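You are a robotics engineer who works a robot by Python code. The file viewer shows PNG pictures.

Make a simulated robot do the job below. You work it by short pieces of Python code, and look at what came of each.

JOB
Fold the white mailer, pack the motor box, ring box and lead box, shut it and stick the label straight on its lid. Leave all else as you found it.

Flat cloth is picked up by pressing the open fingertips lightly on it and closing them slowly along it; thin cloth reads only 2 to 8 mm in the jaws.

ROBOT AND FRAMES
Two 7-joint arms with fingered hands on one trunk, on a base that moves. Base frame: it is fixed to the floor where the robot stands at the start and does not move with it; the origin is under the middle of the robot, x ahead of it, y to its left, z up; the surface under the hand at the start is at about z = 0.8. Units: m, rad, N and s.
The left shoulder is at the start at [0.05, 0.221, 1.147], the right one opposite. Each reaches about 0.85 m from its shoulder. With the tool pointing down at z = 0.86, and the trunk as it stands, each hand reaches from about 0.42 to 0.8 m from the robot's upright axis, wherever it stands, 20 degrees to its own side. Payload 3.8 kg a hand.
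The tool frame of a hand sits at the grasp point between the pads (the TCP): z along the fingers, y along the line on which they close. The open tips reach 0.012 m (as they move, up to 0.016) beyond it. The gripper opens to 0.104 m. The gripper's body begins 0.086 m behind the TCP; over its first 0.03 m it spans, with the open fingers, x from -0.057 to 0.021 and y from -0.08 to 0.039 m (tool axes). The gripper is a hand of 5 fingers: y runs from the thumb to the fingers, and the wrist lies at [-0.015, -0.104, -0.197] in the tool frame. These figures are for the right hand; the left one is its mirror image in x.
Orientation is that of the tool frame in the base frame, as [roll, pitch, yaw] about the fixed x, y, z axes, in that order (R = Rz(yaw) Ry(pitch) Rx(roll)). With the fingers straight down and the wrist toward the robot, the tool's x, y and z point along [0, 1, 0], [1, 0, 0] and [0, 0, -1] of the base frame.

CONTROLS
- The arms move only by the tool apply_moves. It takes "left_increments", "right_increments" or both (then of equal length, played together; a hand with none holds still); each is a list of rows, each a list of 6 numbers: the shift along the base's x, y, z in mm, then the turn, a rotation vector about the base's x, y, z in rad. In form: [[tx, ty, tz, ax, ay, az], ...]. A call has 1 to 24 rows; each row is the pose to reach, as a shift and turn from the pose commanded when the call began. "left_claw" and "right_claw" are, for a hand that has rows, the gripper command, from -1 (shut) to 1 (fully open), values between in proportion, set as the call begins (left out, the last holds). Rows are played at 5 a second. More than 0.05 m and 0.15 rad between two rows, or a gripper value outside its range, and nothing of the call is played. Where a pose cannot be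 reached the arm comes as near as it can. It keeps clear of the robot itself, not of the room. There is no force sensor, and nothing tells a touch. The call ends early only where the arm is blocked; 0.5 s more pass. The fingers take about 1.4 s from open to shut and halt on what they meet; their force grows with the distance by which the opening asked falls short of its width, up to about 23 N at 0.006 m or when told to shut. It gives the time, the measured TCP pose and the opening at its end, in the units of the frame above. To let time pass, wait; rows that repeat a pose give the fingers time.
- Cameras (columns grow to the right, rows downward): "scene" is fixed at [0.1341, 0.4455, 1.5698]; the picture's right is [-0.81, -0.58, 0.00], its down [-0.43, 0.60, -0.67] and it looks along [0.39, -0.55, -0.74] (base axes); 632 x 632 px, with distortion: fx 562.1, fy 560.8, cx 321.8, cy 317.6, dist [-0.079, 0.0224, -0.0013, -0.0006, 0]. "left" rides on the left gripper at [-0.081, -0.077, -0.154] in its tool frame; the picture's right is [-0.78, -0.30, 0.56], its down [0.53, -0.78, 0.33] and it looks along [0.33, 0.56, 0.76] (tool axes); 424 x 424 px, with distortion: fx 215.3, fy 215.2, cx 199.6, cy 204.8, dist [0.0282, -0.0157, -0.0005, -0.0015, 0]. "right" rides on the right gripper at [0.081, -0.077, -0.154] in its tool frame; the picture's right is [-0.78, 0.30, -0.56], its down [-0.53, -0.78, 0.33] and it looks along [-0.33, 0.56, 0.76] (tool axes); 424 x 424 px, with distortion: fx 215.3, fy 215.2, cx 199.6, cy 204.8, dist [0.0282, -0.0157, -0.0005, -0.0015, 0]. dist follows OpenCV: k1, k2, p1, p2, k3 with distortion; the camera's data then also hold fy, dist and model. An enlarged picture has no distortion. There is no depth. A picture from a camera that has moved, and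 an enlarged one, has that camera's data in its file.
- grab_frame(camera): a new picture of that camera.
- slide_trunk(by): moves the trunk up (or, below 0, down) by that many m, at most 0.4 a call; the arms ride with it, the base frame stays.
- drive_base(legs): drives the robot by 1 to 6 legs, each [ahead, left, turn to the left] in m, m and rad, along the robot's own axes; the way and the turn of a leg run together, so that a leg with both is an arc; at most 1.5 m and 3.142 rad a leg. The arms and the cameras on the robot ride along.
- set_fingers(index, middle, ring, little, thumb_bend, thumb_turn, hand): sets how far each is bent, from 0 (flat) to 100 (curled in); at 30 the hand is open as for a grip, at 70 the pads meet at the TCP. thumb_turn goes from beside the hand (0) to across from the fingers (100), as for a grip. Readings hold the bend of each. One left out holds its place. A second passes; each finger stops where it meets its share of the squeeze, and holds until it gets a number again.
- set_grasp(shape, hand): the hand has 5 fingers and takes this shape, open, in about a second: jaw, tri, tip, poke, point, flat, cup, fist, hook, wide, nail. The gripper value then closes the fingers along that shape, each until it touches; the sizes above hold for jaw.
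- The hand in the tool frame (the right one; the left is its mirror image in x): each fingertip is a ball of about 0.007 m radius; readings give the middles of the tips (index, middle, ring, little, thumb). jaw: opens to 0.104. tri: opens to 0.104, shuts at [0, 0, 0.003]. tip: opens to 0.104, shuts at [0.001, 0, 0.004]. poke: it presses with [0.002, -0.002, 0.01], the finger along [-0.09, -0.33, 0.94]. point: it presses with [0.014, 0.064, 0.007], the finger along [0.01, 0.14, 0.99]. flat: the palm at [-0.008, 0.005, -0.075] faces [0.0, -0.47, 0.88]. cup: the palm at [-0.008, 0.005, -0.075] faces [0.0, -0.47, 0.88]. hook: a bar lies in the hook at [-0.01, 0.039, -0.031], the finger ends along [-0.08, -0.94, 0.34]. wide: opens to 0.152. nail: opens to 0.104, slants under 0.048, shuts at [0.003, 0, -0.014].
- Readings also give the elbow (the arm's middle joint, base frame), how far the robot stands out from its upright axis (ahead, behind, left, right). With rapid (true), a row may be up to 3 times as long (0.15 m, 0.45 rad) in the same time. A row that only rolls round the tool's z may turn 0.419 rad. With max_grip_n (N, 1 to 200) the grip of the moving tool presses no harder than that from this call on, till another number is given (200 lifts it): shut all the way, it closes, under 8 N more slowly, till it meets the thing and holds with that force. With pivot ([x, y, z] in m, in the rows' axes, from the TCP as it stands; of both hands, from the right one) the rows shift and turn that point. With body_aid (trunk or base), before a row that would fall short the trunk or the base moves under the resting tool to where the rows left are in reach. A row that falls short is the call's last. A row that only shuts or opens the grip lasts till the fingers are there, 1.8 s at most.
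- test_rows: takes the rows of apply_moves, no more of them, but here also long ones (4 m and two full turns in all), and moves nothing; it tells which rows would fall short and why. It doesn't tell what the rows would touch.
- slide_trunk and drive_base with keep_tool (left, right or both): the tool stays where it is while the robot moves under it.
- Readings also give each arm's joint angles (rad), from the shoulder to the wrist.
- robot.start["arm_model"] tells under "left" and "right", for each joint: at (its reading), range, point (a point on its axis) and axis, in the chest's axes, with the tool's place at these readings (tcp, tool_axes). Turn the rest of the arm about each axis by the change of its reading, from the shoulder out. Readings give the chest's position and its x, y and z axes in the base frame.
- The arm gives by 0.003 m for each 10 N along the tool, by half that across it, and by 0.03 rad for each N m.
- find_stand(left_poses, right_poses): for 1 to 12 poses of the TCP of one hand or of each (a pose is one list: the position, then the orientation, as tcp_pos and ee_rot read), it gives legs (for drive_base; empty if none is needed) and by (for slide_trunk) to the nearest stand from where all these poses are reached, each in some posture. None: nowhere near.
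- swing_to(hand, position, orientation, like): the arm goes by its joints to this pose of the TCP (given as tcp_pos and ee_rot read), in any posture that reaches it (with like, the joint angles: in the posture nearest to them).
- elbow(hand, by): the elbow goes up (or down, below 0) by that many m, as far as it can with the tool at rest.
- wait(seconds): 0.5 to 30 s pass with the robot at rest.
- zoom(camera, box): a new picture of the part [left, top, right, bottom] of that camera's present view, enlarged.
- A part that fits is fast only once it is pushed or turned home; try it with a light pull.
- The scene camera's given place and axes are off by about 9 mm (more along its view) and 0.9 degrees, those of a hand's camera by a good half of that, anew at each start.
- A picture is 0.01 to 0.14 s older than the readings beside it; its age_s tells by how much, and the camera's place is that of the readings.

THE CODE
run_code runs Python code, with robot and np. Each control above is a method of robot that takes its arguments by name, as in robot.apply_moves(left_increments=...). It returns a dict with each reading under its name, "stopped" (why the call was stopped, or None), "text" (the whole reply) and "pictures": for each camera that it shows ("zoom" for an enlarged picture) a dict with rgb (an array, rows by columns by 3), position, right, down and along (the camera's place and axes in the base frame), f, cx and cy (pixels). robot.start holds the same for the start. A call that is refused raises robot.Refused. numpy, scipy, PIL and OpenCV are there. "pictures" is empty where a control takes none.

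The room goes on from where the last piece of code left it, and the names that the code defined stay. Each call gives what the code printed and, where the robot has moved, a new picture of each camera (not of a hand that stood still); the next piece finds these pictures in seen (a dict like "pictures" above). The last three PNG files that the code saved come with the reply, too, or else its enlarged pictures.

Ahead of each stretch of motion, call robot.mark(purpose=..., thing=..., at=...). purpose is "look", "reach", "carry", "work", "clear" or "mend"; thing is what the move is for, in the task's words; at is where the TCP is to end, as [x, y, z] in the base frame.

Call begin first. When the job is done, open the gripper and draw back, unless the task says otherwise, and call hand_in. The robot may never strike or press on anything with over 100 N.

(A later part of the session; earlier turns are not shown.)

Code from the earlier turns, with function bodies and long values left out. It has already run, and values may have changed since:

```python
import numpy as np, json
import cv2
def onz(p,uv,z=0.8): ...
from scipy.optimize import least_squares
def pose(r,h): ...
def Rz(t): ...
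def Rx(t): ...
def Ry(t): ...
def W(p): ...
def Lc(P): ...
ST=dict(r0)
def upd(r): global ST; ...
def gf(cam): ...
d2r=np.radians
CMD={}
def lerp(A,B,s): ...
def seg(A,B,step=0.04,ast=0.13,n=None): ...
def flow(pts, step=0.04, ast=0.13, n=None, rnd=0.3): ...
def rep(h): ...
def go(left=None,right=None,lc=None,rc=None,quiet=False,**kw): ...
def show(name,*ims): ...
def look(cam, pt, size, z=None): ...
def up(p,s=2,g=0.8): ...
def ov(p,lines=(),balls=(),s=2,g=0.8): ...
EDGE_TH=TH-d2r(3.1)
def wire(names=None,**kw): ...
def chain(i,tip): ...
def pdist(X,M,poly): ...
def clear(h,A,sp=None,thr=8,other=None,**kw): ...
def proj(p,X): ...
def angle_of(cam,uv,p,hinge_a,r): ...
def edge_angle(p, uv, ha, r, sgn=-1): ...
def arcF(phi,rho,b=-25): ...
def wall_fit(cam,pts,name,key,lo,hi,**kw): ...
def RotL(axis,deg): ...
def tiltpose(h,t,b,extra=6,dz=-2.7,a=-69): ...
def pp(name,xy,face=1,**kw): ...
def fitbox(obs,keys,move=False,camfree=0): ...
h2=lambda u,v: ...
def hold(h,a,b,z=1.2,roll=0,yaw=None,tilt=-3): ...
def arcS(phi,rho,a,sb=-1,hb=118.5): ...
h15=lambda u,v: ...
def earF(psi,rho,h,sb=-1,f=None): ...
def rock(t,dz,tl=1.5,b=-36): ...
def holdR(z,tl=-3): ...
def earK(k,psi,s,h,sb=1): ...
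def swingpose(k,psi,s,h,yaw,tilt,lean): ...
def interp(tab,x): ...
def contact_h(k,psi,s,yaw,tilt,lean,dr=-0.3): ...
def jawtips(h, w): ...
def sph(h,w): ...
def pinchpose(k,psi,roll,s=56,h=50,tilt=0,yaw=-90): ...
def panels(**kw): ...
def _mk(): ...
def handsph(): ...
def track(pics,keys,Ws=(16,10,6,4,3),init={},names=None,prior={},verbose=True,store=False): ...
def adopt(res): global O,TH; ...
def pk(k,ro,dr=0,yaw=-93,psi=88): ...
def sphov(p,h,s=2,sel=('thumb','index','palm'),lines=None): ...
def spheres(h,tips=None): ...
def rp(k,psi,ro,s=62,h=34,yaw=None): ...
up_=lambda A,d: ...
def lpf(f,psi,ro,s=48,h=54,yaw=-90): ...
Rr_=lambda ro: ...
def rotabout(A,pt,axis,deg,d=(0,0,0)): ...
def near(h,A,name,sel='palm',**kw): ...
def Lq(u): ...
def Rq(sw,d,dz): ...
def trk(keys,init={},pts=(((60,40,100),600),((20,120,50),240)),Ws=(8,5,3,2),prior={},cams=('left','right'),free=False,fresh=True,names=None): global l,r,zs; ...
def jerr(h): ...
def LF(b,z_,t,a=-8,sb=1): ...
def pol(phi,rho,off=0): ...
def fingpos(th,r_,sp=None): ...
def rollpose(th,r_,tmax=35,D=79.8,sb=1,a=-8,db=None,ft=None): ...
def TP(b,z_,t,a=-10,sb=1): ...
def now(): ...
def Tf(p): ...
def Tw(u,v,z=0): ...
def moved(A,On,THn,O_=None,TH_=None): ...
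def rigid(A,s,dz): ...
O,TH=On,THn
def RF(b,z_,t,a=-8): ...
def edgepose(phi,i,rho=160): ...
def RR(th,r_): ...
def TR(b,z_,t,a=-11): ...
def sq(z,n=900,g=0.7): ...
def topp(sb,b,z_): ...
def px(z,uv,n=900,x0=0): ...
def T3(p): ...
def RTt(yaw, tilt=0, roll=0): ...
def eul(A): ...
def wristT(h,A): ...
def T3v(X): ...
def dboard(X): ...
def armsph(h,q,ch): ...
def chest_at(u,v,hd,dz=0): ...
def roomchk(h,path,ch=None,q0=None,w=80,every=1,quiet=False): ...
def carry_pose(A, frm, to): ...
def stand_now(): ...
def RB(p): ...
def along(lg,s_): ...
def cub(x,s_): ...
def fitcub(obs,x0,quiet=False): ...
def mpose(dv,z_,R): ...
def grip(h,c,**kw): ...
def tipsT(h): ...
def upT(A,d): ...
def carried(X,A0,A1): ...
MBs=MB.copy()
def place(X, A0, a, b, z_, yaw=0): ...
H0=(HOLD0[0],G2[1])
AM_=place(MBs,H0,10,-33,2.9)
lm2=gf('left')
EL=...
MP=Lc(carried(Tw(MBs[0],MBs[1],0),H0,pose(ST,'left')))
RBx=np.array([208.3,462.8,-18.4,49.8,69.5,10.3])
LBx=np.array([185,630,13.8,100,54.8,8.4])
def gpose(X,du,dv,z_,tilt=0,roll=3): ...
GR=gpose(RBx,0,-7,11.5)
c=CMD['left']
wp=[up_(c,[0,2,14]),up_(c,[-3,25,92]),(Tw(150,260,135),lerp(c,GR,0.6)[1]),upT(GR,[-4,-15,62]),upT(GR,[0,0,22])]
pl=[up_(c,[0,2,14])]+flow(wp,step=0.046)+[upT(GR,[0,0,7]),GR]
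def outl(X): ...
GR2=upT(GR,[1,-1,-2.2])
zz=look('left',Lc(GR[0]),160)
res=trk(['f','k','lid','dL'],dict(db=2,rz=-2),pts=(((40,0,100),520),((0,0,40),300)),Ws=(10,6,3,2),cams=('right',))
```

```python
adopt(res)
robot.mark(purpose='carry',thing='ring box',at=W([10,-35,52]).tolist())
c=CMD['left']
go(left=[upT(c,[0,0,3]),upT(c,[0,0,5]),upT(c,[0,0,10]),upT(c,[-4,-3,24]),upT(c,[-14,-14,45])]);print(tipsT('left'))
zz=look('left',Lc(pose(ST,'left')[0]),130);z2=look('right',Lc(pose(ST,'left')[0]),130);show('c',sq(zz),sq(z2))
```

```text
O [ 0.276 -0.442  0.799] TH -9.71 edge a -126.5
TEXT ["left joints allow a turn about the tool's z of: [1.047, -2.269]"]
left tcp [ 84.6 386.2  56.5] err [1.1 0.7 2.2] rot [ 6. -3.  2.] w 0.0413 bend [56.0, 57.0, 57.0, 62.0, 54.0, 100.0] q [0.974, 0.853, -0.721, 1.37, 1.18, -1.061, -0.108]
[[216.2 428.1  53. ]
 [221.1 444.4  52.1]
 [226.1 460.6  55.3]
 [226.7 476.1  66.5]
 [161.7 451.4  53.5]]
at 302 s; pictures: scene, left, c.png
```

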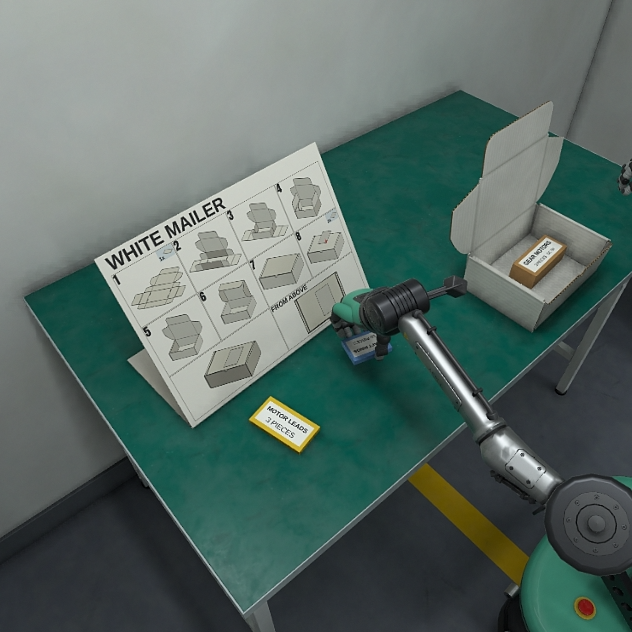

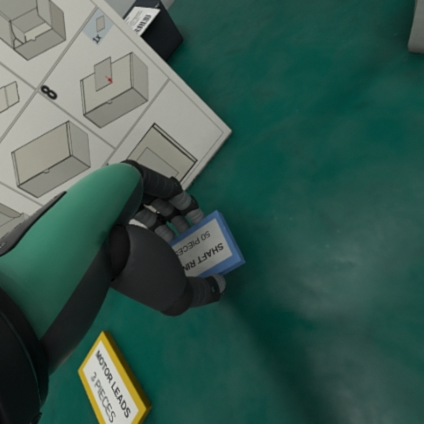

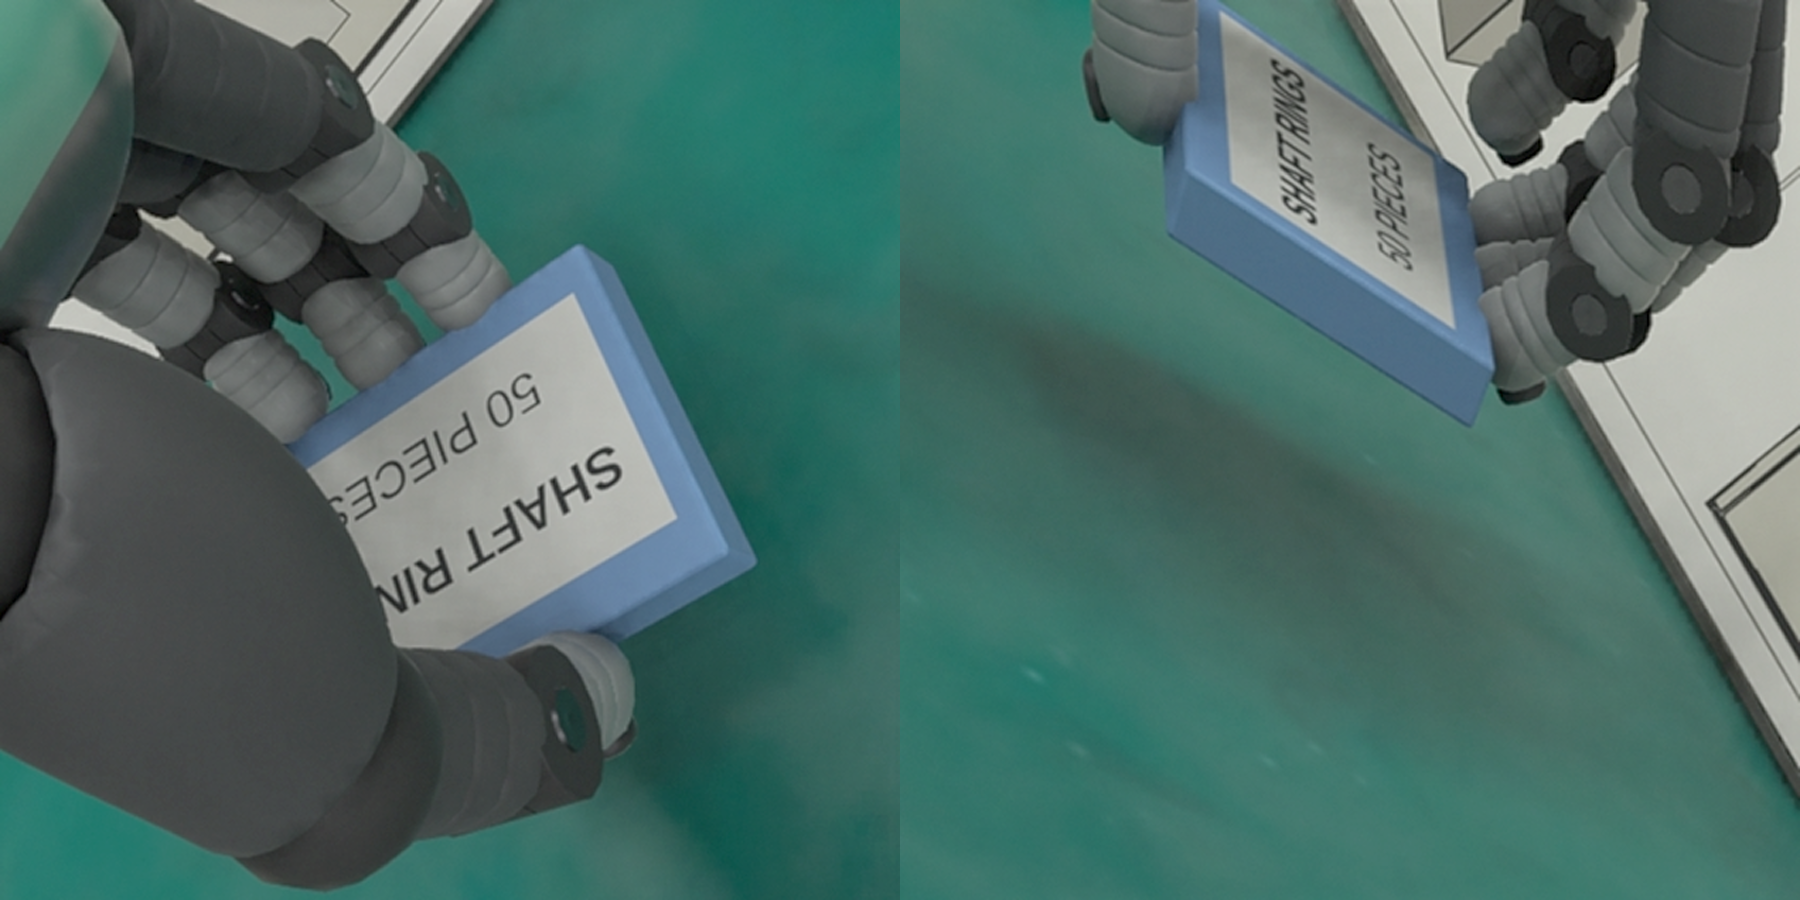

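```python
def fitheld(obs,dims,x0):
    # x: centre of underside (table frame), yaw, two tilts
    def pt(x,s_): return Tw(*x[:3])+Rz(EDGE_TH+d2r(x[3]))@Rx(d2r(x[4]))@Ry(d2r(x[5]))@(np.array([s_[0]*dims[0]/2,s_[1]*dims[1]/2,s_[2]*dims[2]])/1000)
    def f(x): return np.r_[np.concatenate([(proj(p,pt(x,s_))[0]-np.array(uv))/p['f']*np.linalg.norm(pt(x,s_)-p['position'])*1000 for p,uv,s_ in obs]),0.15*x[4:6],0.2*(x[2]-x0[2])]
    s_=least_squares(f,x0);print(s_.x.round(1),'res',np.abs(s_.fun).max().round(1));return s_.x
ob=[(zz,px(zz,uv),s_) for uv,s_ in[((581,243),(1,-1,1)),((727,549),(-1,-1,1)),((757,564),(-1,-1,0)),((611,262),(1,-1,0))]]
tc=T3(pose(ST,'left')[0]);print(tc.round(1))
XH=fitheld(ob,RBx[3:],[tc[0],tc[1]+6,tc[2]-13,-18.4,0,0])
zm2=look('scene',[10,-33,38],170);show('c',sq(zm2))
def place2(XH,A0,a,b,z_,yaw=0):
    Rm=Rz(TH+d2r(yaw)-EDGE_TH-d2r(XH[3]));return (W([a,b,z_])+Rm@(A0[0]-Tw(*XH[:3])),Rm@A0[1])
HR=(pose(ST,'left')[0],CMD['left'][1]);c=CMD['left']
AR_=place2(XH,HR,9.5,-34,38.4);print(Lc(AR_[0]).round(1))
wp=[c,(Tw(130,300,118),lerp(c,AR_,0.5)[1]),up_(AR_,[-22,130,72]),up_(AR_,[-4,20,55]),up_(AR_,[0,0,20])]
pl=flow(wp,step=0.046)+[up_(AR_,[0,0,7]),up_(AR_,[0,0,0.5])]
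print([clear('left',A,sp=sph('left',50),thr=22,other=(pose(ST,'right'),None)) for A in pl]);roomchk('left',pl,w=50,every=4)
```

```text
[194.2 441.9  56.5]
[191.2 448.6  43.  -17.   -0.2   0.6] res 0.3
[ 14.3 -39.5  51.9]
[[], [], [], [], [], [], [], [], [], [], ['HAND cam-index0 18'], ['lid:middle1 22', 'HAND cam-index1 12'], ['k:middle1 21', 'lid:middle1 21', 'HAND cam-index1 10']]
0 [177. 405.  71.] [ 0.95  0.88 -0.73  1.54  1.09 -1.1   0.1 ] e0.0 board ringT 94 table middleT 55 elb [-230.  547.  224.]
4 [125. 250. 120.] [ 1.01  0.7  -0.83  1.92  0.72 -1.44  0.75] e0.0 board ringT 179 table middleT 104 elb [-194.  508.  209.]
8 [128.  80. 114.] [ 1.14  0.21 -1.05  1.68  0.45 -1.61  1.06] e0.0 board littleT 265 table middleT 98 elb [-127.  376.  202.]
12 [142.  13.  52.] [ 1.12  0.01 -1.16  1.39  0.34 -1.46  1.12] e0.0 board littleT 293 table middleT 36 elb [-127.  317.  195.]
at 302 s; pictures: c.png
```

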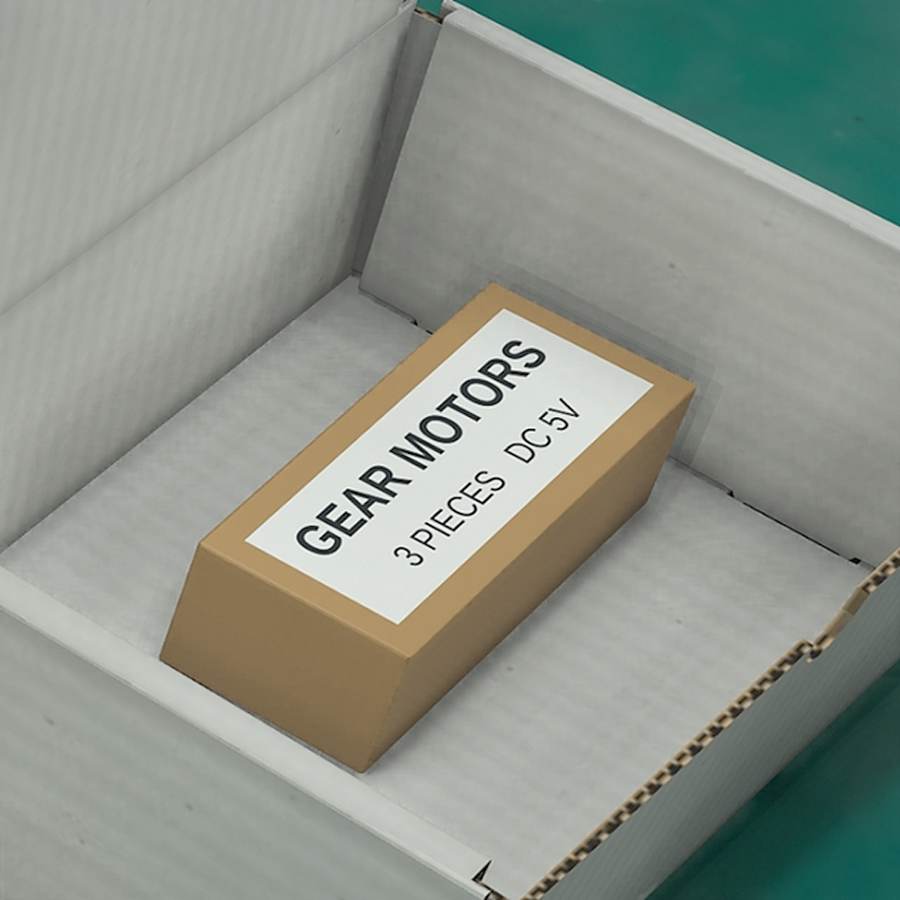

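```python
Xc=Lc(onz(zm2,[px(zm2,uv) for uv in[(492,281),(698,385),(409,658),(199,541)]],0.7993+0.0384));print(Xc.round(1),Xc.mean(0).round(1))
am=Xc.mean(0)[0]
AR_=place2(XH,HR,am,-14,38.4)
wp=[c,(Tw(130,300,118),lerp(c,AR_,0.5)[1]),up_(AR_,[-22,125,72]),up_(AR_,[-4,20,55]),up_(AR_,[0,0,20])]
pl=flow(wp,step=0.046)+[up_(AR_,[0,0,6]),up_(AR_,[0,0,-1.5])]
print([clear('left',A,sp=sph('left',50),thr=20,other=(pose(ST,'right'),None)) for A in pl])
go(left=pl)
zz=look('left',Lc(pose(ST,'left')[0]),170);z2=look('right',Lc(pose(ST,'left')[0]),150);show('c',sq(zz),sq(z2))
```

```text
[[ 37.  -94.   38.4]
 [-14.7 -95.8  38.4]
 [-18.8  29.   38.4]
 [ 33.   30.4  38.4]] [  9.1 -32.6  38.4]
[[], [], [], [], [], [], [], [], [], [], ['HAND cam-index1 31'], ['HAND cam-index1 29']]
TEXT ["left joints allow a turn about the tool's z of: [1.92, -1.047]"]
left tcp [ 15.2 -19.8  52.1] err [ 1.3 -0.3  1.7] rot [1. 1. 0.] w 0.0412 bend [57.0, 57.0, 57.0, 62.0, 54.0, 100.0] q [1.108, 0.068, -1.147, 1.445, 0.351, -1.464, 1.101]
at 305 s; pictures: scene, left, c.png
```

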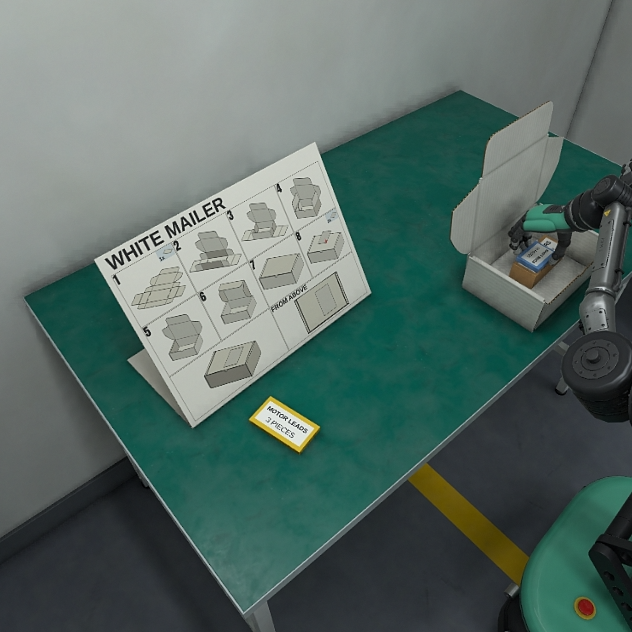

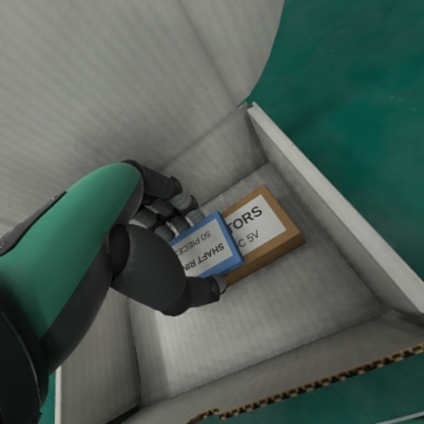

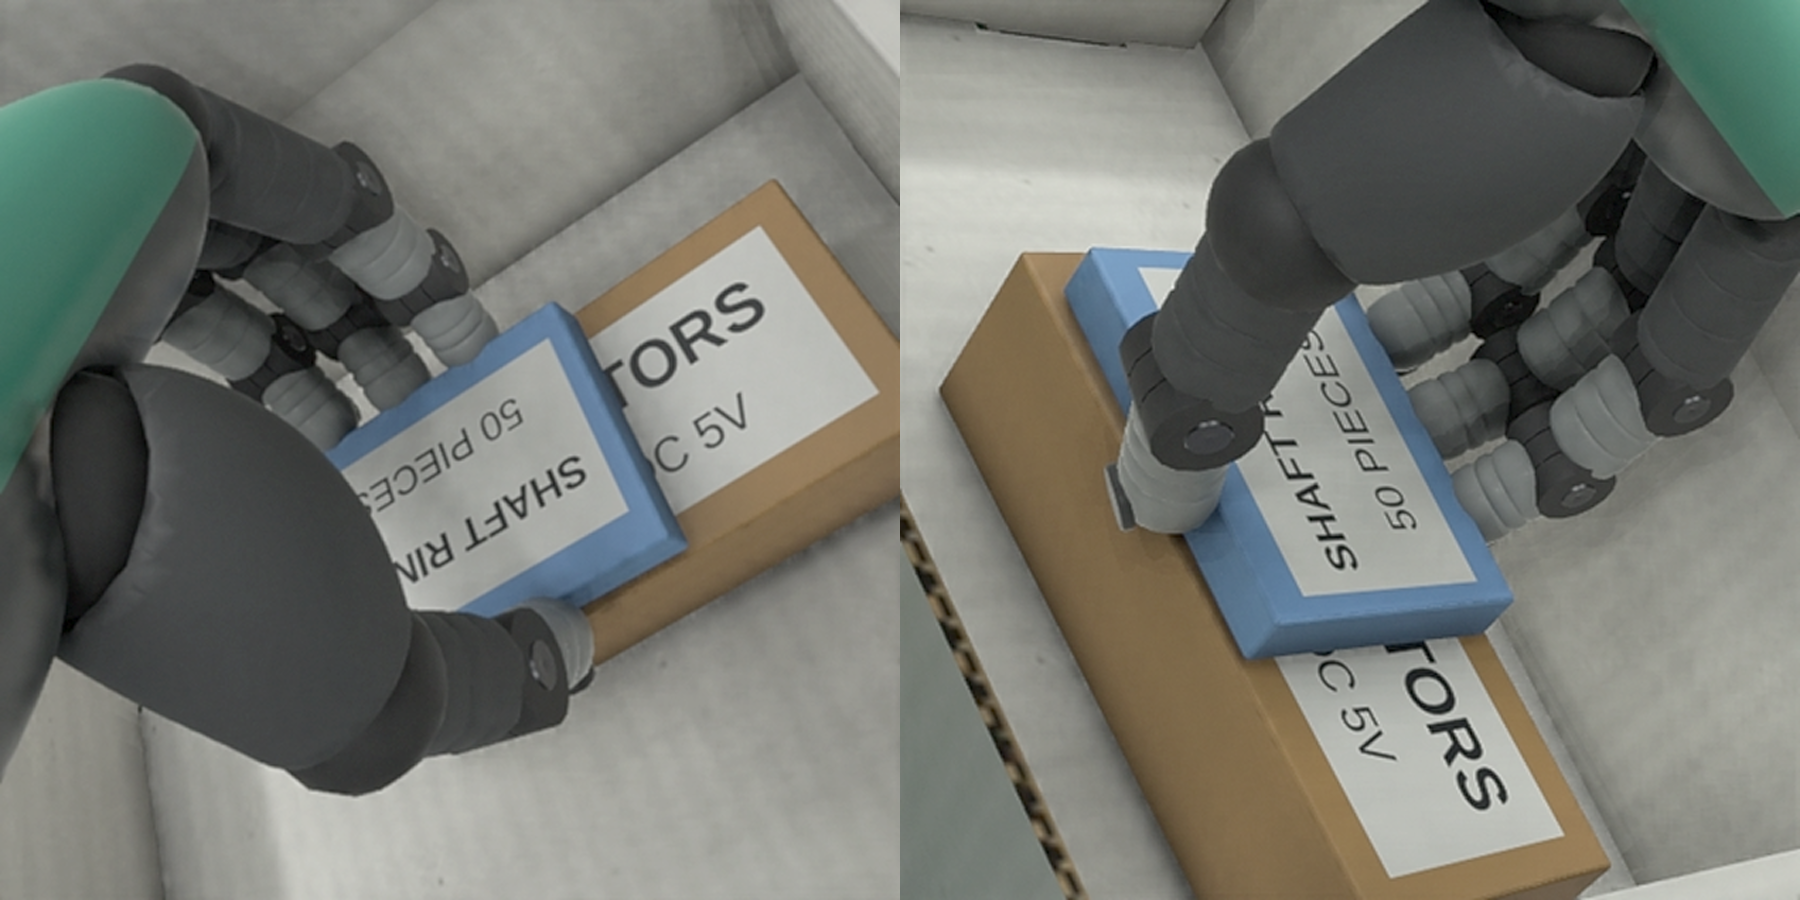

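```python
GL_=gpose(LBx,0,-10,11.5,roll=3);c=CMD['left'];preL=upT(GL_,[-6,0,42])
wp=[up_(c,[-1,0,16]),up_(c,[-14,22,62]),up_(c,[-30,150,72]),(Tw(130,420,110),lerp(c,GL_,0.7)[1]),preL]
pl=[up_(c,[0,0,5])]+[wp[0]]+flow(wp,step=0.047)
print([clear('left',A,sp=sph('left',62),thr=20,other=(pose(ST,'right'),None)) for A in pl[:10]]);roomchk('left',pl+[GL_],w=104,every=5)
robot.mark(purpose='clear',thing='ring box',at=wp[1][0].tolist())
grip('left',62/52-1)
robot.mark(purpose='reach',thing='lead box',at=GL_[0].tolist())
go(left=pl)
upd(robot.set_grasp(shape='wide',hand='left'));rep('left');print(np.array(ST['left_fingertips'])*1000)
zz=look('left',Lc(Tw(*LBx[:2],5)),200);show('a',ov(zz,outl(LBx),s=2),cv2.resize(up(look('scene',[0,0,30],300),1.5,0.7),(848,848)))
```

```text
[['k:middle2 18', 'lid:middle1 19', 'HAND cam-index1 31'], ['HAND cam-index1 34'], [], [], [], [], [], [], [], []]
0 [141.  33.  55.] [ 1.11  0.07 -1.14  1.46  0.35 -1.47  1.1 ] e0.0 board littleT 267 table middleT 43 elb [-129.  335.  191.]
5 [108. 185. 121.] [ 1.04  0.52 -0.93  1.94  0.55 -1.6   0.98] e0.0 board ringT 200 table middleT 108 elb [-167.  463.  197.]
10 [131. 408. 108.] [ 0.87  1.   -0.67  1.89  0.8  -1.31  0.77] e0.0 board indexT 138 table middleT 96 elb [-260.  568.  233.]
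15 [181. 620.  53.] [ 0.92  0.98 -0.61  1.18  1.03 -1.    0.19] e0.0 board indexT 54 table middleT 41 elb [-251.  567.  239.]
16 [187. 620.  11.] [ 0.9   0.92 -0.63  1.08  1.02 -0.91  0.15] e0.0 board indexT 29 table middleT -1 elb [-242.  556.  226.]
left tcp [ 14.3 -20.   49.7] err [ 0.4 -0.5 -0.7] rot [1. 1. 0.] w 0.0624 bend [46.0, 46.0, 47.0, 46.0, 46.0, 100.0] q [1.103, 0.072, -1.148, 1.449, 0.347, -1.461, 1.103]
TEXT ["left joints allow a turn about the tool's z of: [0.873, -1.571]"]
left tcp [ 78.5 566.4  53.5] err [-1.1  1.4  0. ] rot [-3.  2. -7.] w 0.0626 bend [46.0, 46.0, 47.0, 45.0, 46.0, 100.0] q [0.937, 1.0, -0.641, 1.19, 1.058, -0.99, 0.195]
left tcp [ 78.7 564.   54.4] err [-0.9 -1.   0.9] rot [ 3.  0. -5.] w 0.1481 bend [15.0, 18.0, 14.0, 5.0, 0.0, 100.0] q [0.934, 1.002, -0.642, 1.197, 1.051, -0.988, 0.204]
[[ -6.1  81.9 -13.1]
 [ 11.2  81.  -11.3]
 [ 27.   80.5 -15.9]
 [ 44.4  73.6 -32.6]
 [  1.1 -83.1 -13.4]]
at 311 s; pictures: scene, left, a.png
```

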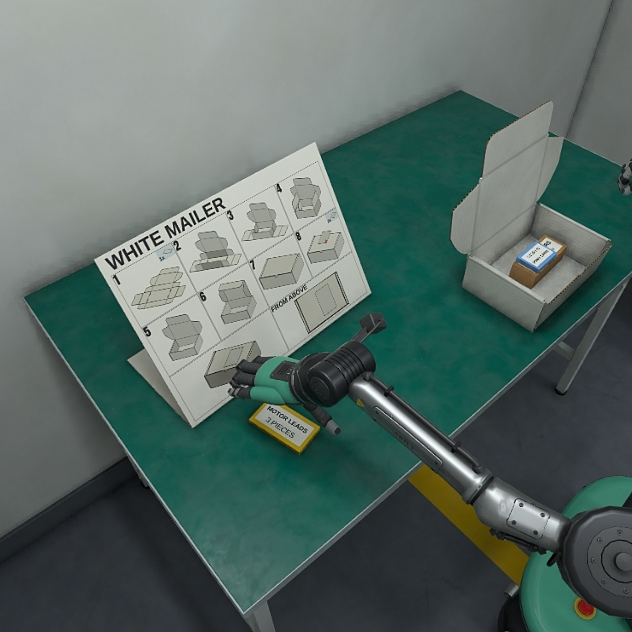

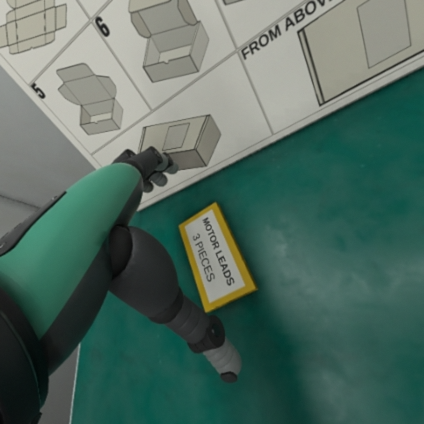

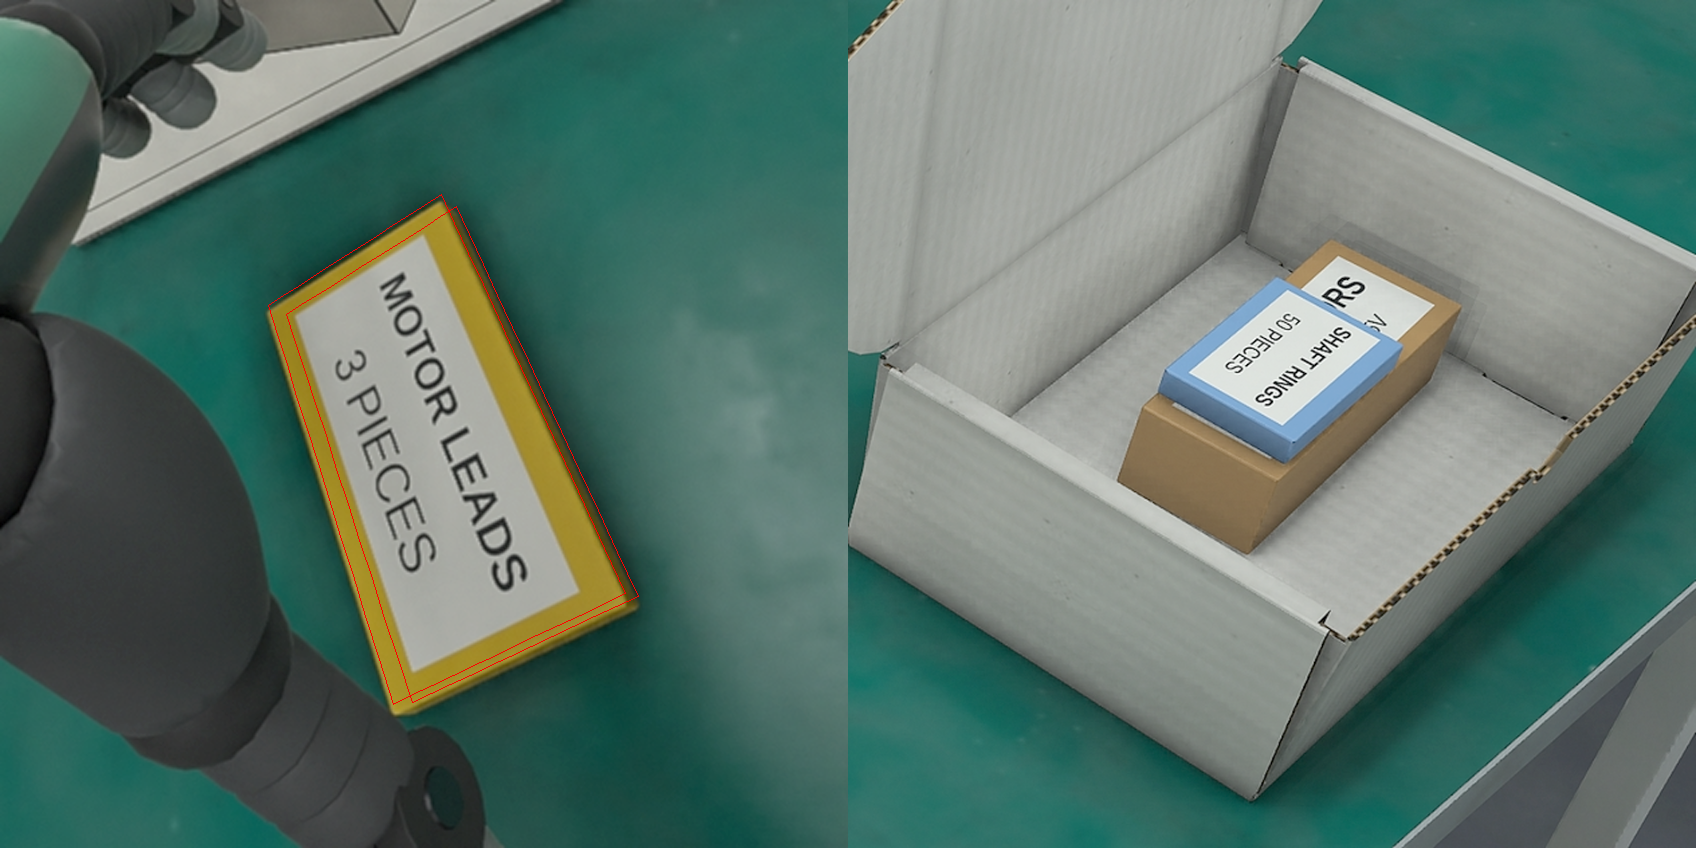

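```python
LBx[0]-=1.5
GL_=gpose(LBx,0,-10,11.2,tilt=1,roll=3)
go(left=seg(CMD['left'],upT(GL_,[0,0,5]),n=3)+[GL_],lc=120/76-1);print(tipsT('left'))
grip('left',-1,max_grip_n=12);print(tipsT('left'))
zz=look('left',Lc(Tw(*LBx[:2],5)),200);show('a',ov(zz,outl(LBx),s=2),cv2.resize(up(look('scene',Lc(Tw(*LBx[:2],5)),200),1.5,0.7),(848,848)))
```

```text
TEXT ["left joints allow a turn about the tool's z of: [0.698, -1.571]"]
left tcp [ 83.8 565.6  11.6] err [-0.3  0.8  0.4] rot [-2.  5. -6.] w 0.1226 bend [28.0, 26.0, 25.0, 24.0, 4.0, 100.0] q [0.897, 0.946, -0.651, 1.112, 1.035, -0.89, 0.169]
[[250.1 630.7  13.3]
 [247.9 647.6  12.7]
 [244.4 664.   16.3]
 [234.1 677.3  32.3]
 [120.9 605.7  14.1]]
left tcp [ 83.9 565.5  12. ] err [-0.2  0.7  0.8] rot [-2.  2. -5.] w 0.1018 bend [33.0, 36.0, 37.0, 48.0, 38.0, 98.0] q [0.897, 0.946, -0.651, 1.114, 1.035, -0.89, 0.169]
[[239.5 627.7   7.8]
 [232.4 643.3   7.8]
 [229.3 660.1  11.9]
 [208.8 670.8  20.1]
 [125.7 605.8  11.4]]
at 314 s; pictures: scene, left, a.png
```

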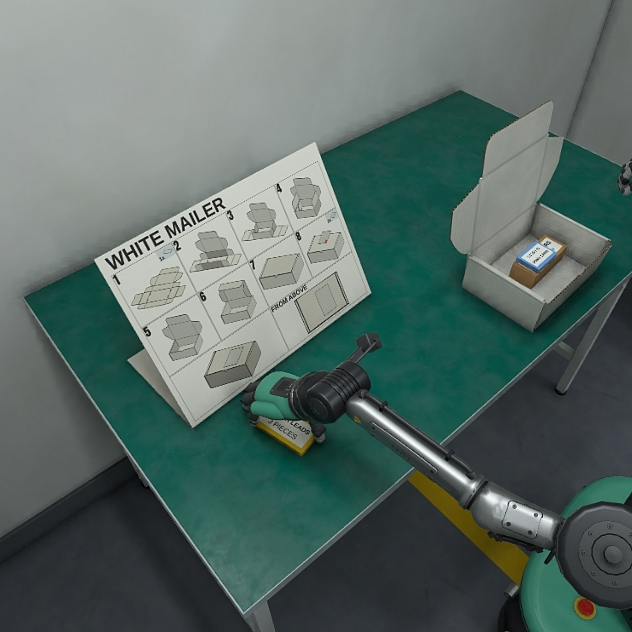

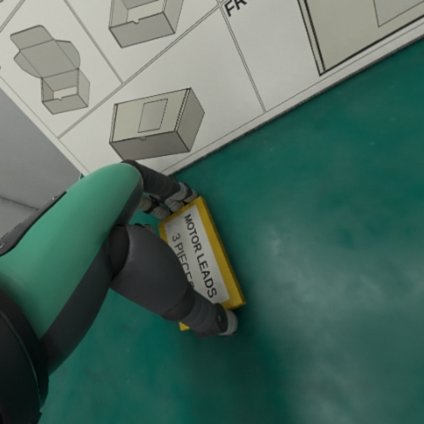

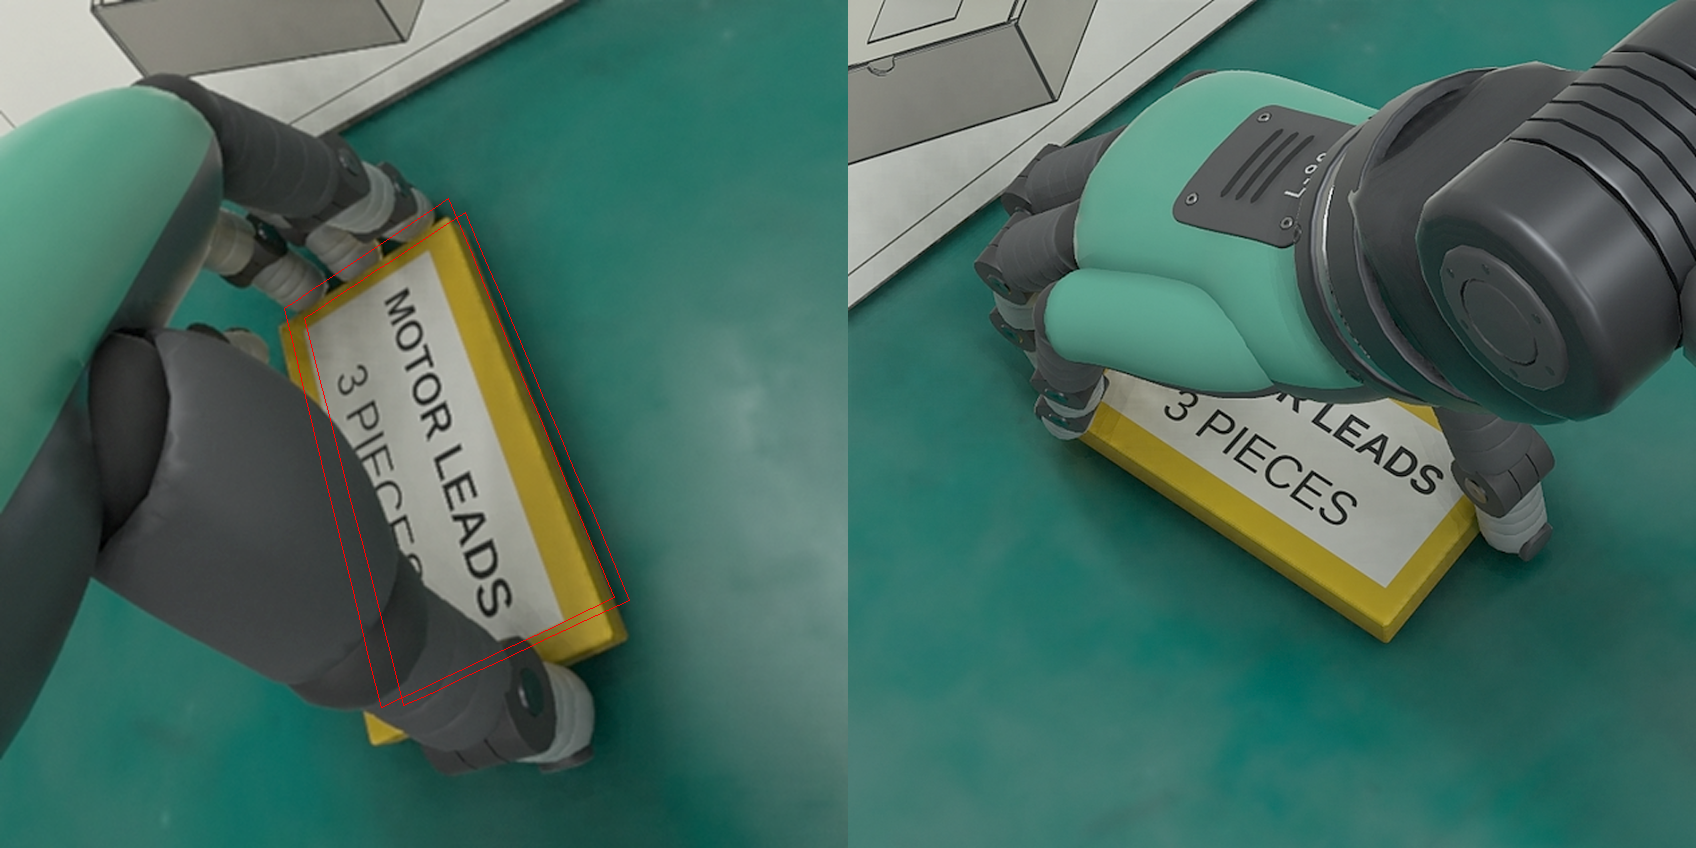

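```python
robot.mark(purpose='carry',thing='lead box',at=W([0,58,14]).tolist())
c=CMD['left']
go(left=[upT(c,[0,0,1.5]),upT(c,[0,0,4]),upT(c,[0,0,9]),upT(c,[-2,-2,17]),upT(c,[-8,-12,30])]);print(tipsT('left'))
tc=pose(ST,'left')[0];zz=look('left',Lc(tc),190);z2=look('scene',Lc(tc),170);show('c',sq(zz),sq(z2))
```

```text
TEXT ["left joints allow a turn about the tool's z of: [0.873, -1.745]"]
left tcp [ 74.2 552.   42.2] err [-1.4 -1.2  1. ] rot [ 1.  3. -6.] w 0.0806 bend [43.0, 47.0, 42.0, 47.0, 34.0, 98.0] q [0.878, 1.011, -0.634, 1.253, 1.021, -0.955, 0.258]
[[217.8 610.5  38.7]
 [209.5 626.1  37.4]
 [212.9 644.1  41.4]
 [204.1 657.3  51.5]
 [132.7 596.3  36.4]]
at 316 s; pictures: scene, left, c.png
```

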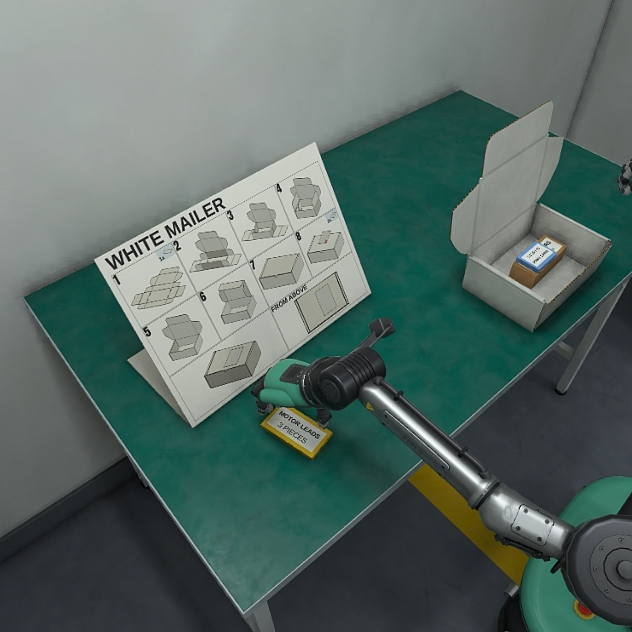

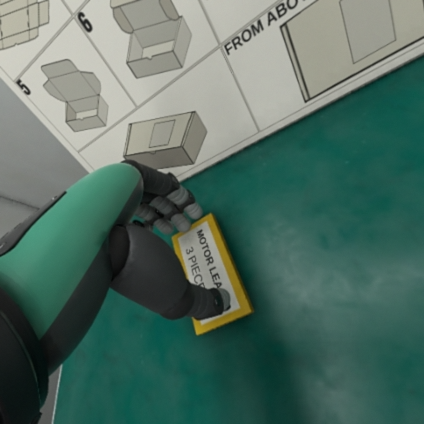

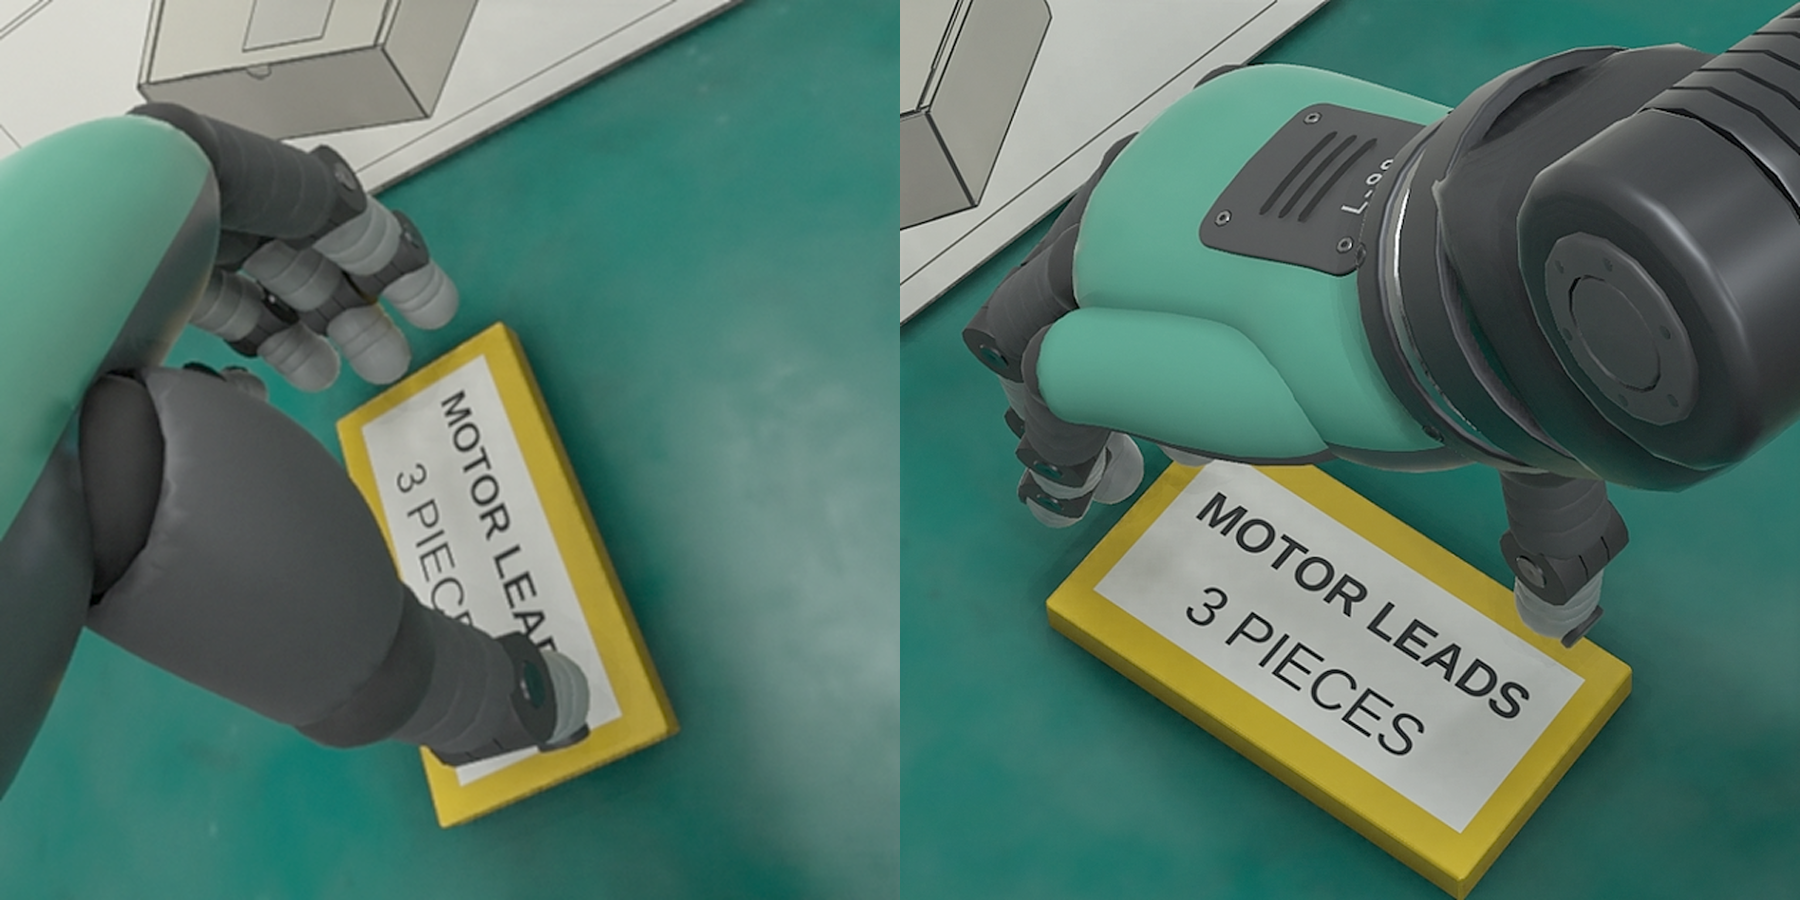

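```python
o1=[(zz,px(zz,uv),s_) for uv,s_ in[((501,320),(1,-1,1)),((336,423),(1,1,1)),((441,828),(-1,1,1)),((680,730),(-1,-1,0))]]
o2=[(z2,px(z2,uv,x0=900),s_) for uv,s_ in[((1046,600),(1,1,1)),((1461,878),(-1,1,1)),((1632,664),(-1,-1,1)),((1049,626),(1,1,0)),((1632,690),(-1,-1,0))]]
def fitfix(obs,X):
    def f(x): Y=np.r_[x,X[3:]];return np.concatenate([(proj(p,cub(Y,s_))[0]-np.array(uv))/p['f']*np.linalg.norm(cub(Y,s_)-p['position'])*1000 for p,uv,s_ in obs])
    s_=least_squares(f,X[:3]);print(s_.x.round(1),np.abs(s_.fun).max().round(1));return np.r_[s_.x,X[3:]]
La=fitfix(o1,LBx);Lb=fitfix(o2,LBx)
zh=look('scene',Lc(Tw(La[0]-20,La[1]+27,4)),100);show('c',sq(zh,1200))
print(np.array(ST['left_fingertips'])*1000)
```

```text
[164.4 622.6  13.3] 1.2
[164.5 622.3  13.4] 0.5
[[ -6.   40.9   4.4]
 [ 11.1  36.4   4.8]
 [ 27.6  44.    0. ]
 [ 41.9  38.7 -10.9]
 [  0.1 -45.2   5.1]]
at 318 s; pictures: c.png
```

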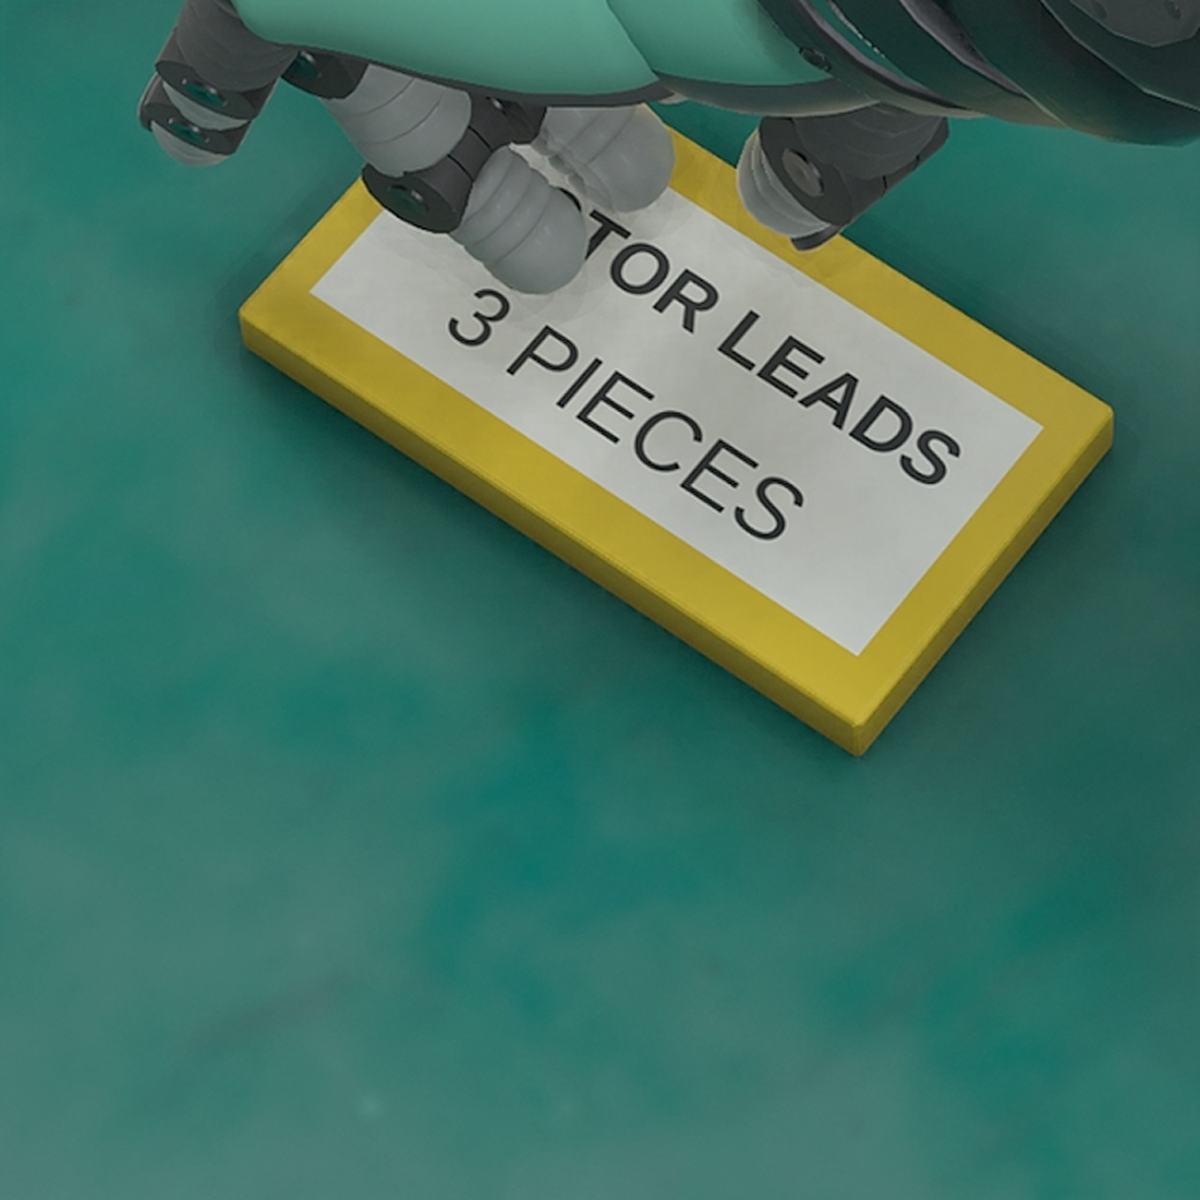

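```python
LBx=(La+Lb)/2
GL_=gpose(LBx,1.5,-5,9.6,tilt=1.5,roll=0)
robot.mark(purpose='mend',thing='lead box',at=GL_[0].tolist())
go(left=seg(CMD['left'],upT(GL_,[0,0,19]),n=6)+[upT(GL_,[0,0,9]),upT(GL_,[0,0,3]),GL_],lc=116/76-1,max_grip_n=9);print(tipsT('left'))
zz=look('left',Lc(Tw(*LBx[:2],5)),200);show('a',ov(zz,outl(LBx),s=2),cv2.resize(up(look('scene',Lc(Tw(*LBx[:2],5)),200),1.5,0.7),(848,848)))
```

```text
TEXT ["left joints allow a turn about the tool's z of: [0.873, -1.745]"]
left tcp [ 64.4 562.7  10.2] err [-0.7 -0.6  0.6] rot [ 0. -1.  4.] w 0.1151 bend [27.0, 27.0, 26.0, 24.0, 14.0, 97.0] q [0.81, 1.021, -0.646, 1.26, 0.969, -0.878, 0.278]
[[231.2 626.6  12.6]
 [227.  642.7  11.1]
 [224.1 659.9  15.1]
 [216.6 673.6  35.6]
 [103.4 601.6   9.9]]
at 320 s; pictures: scene, left, a.png
```

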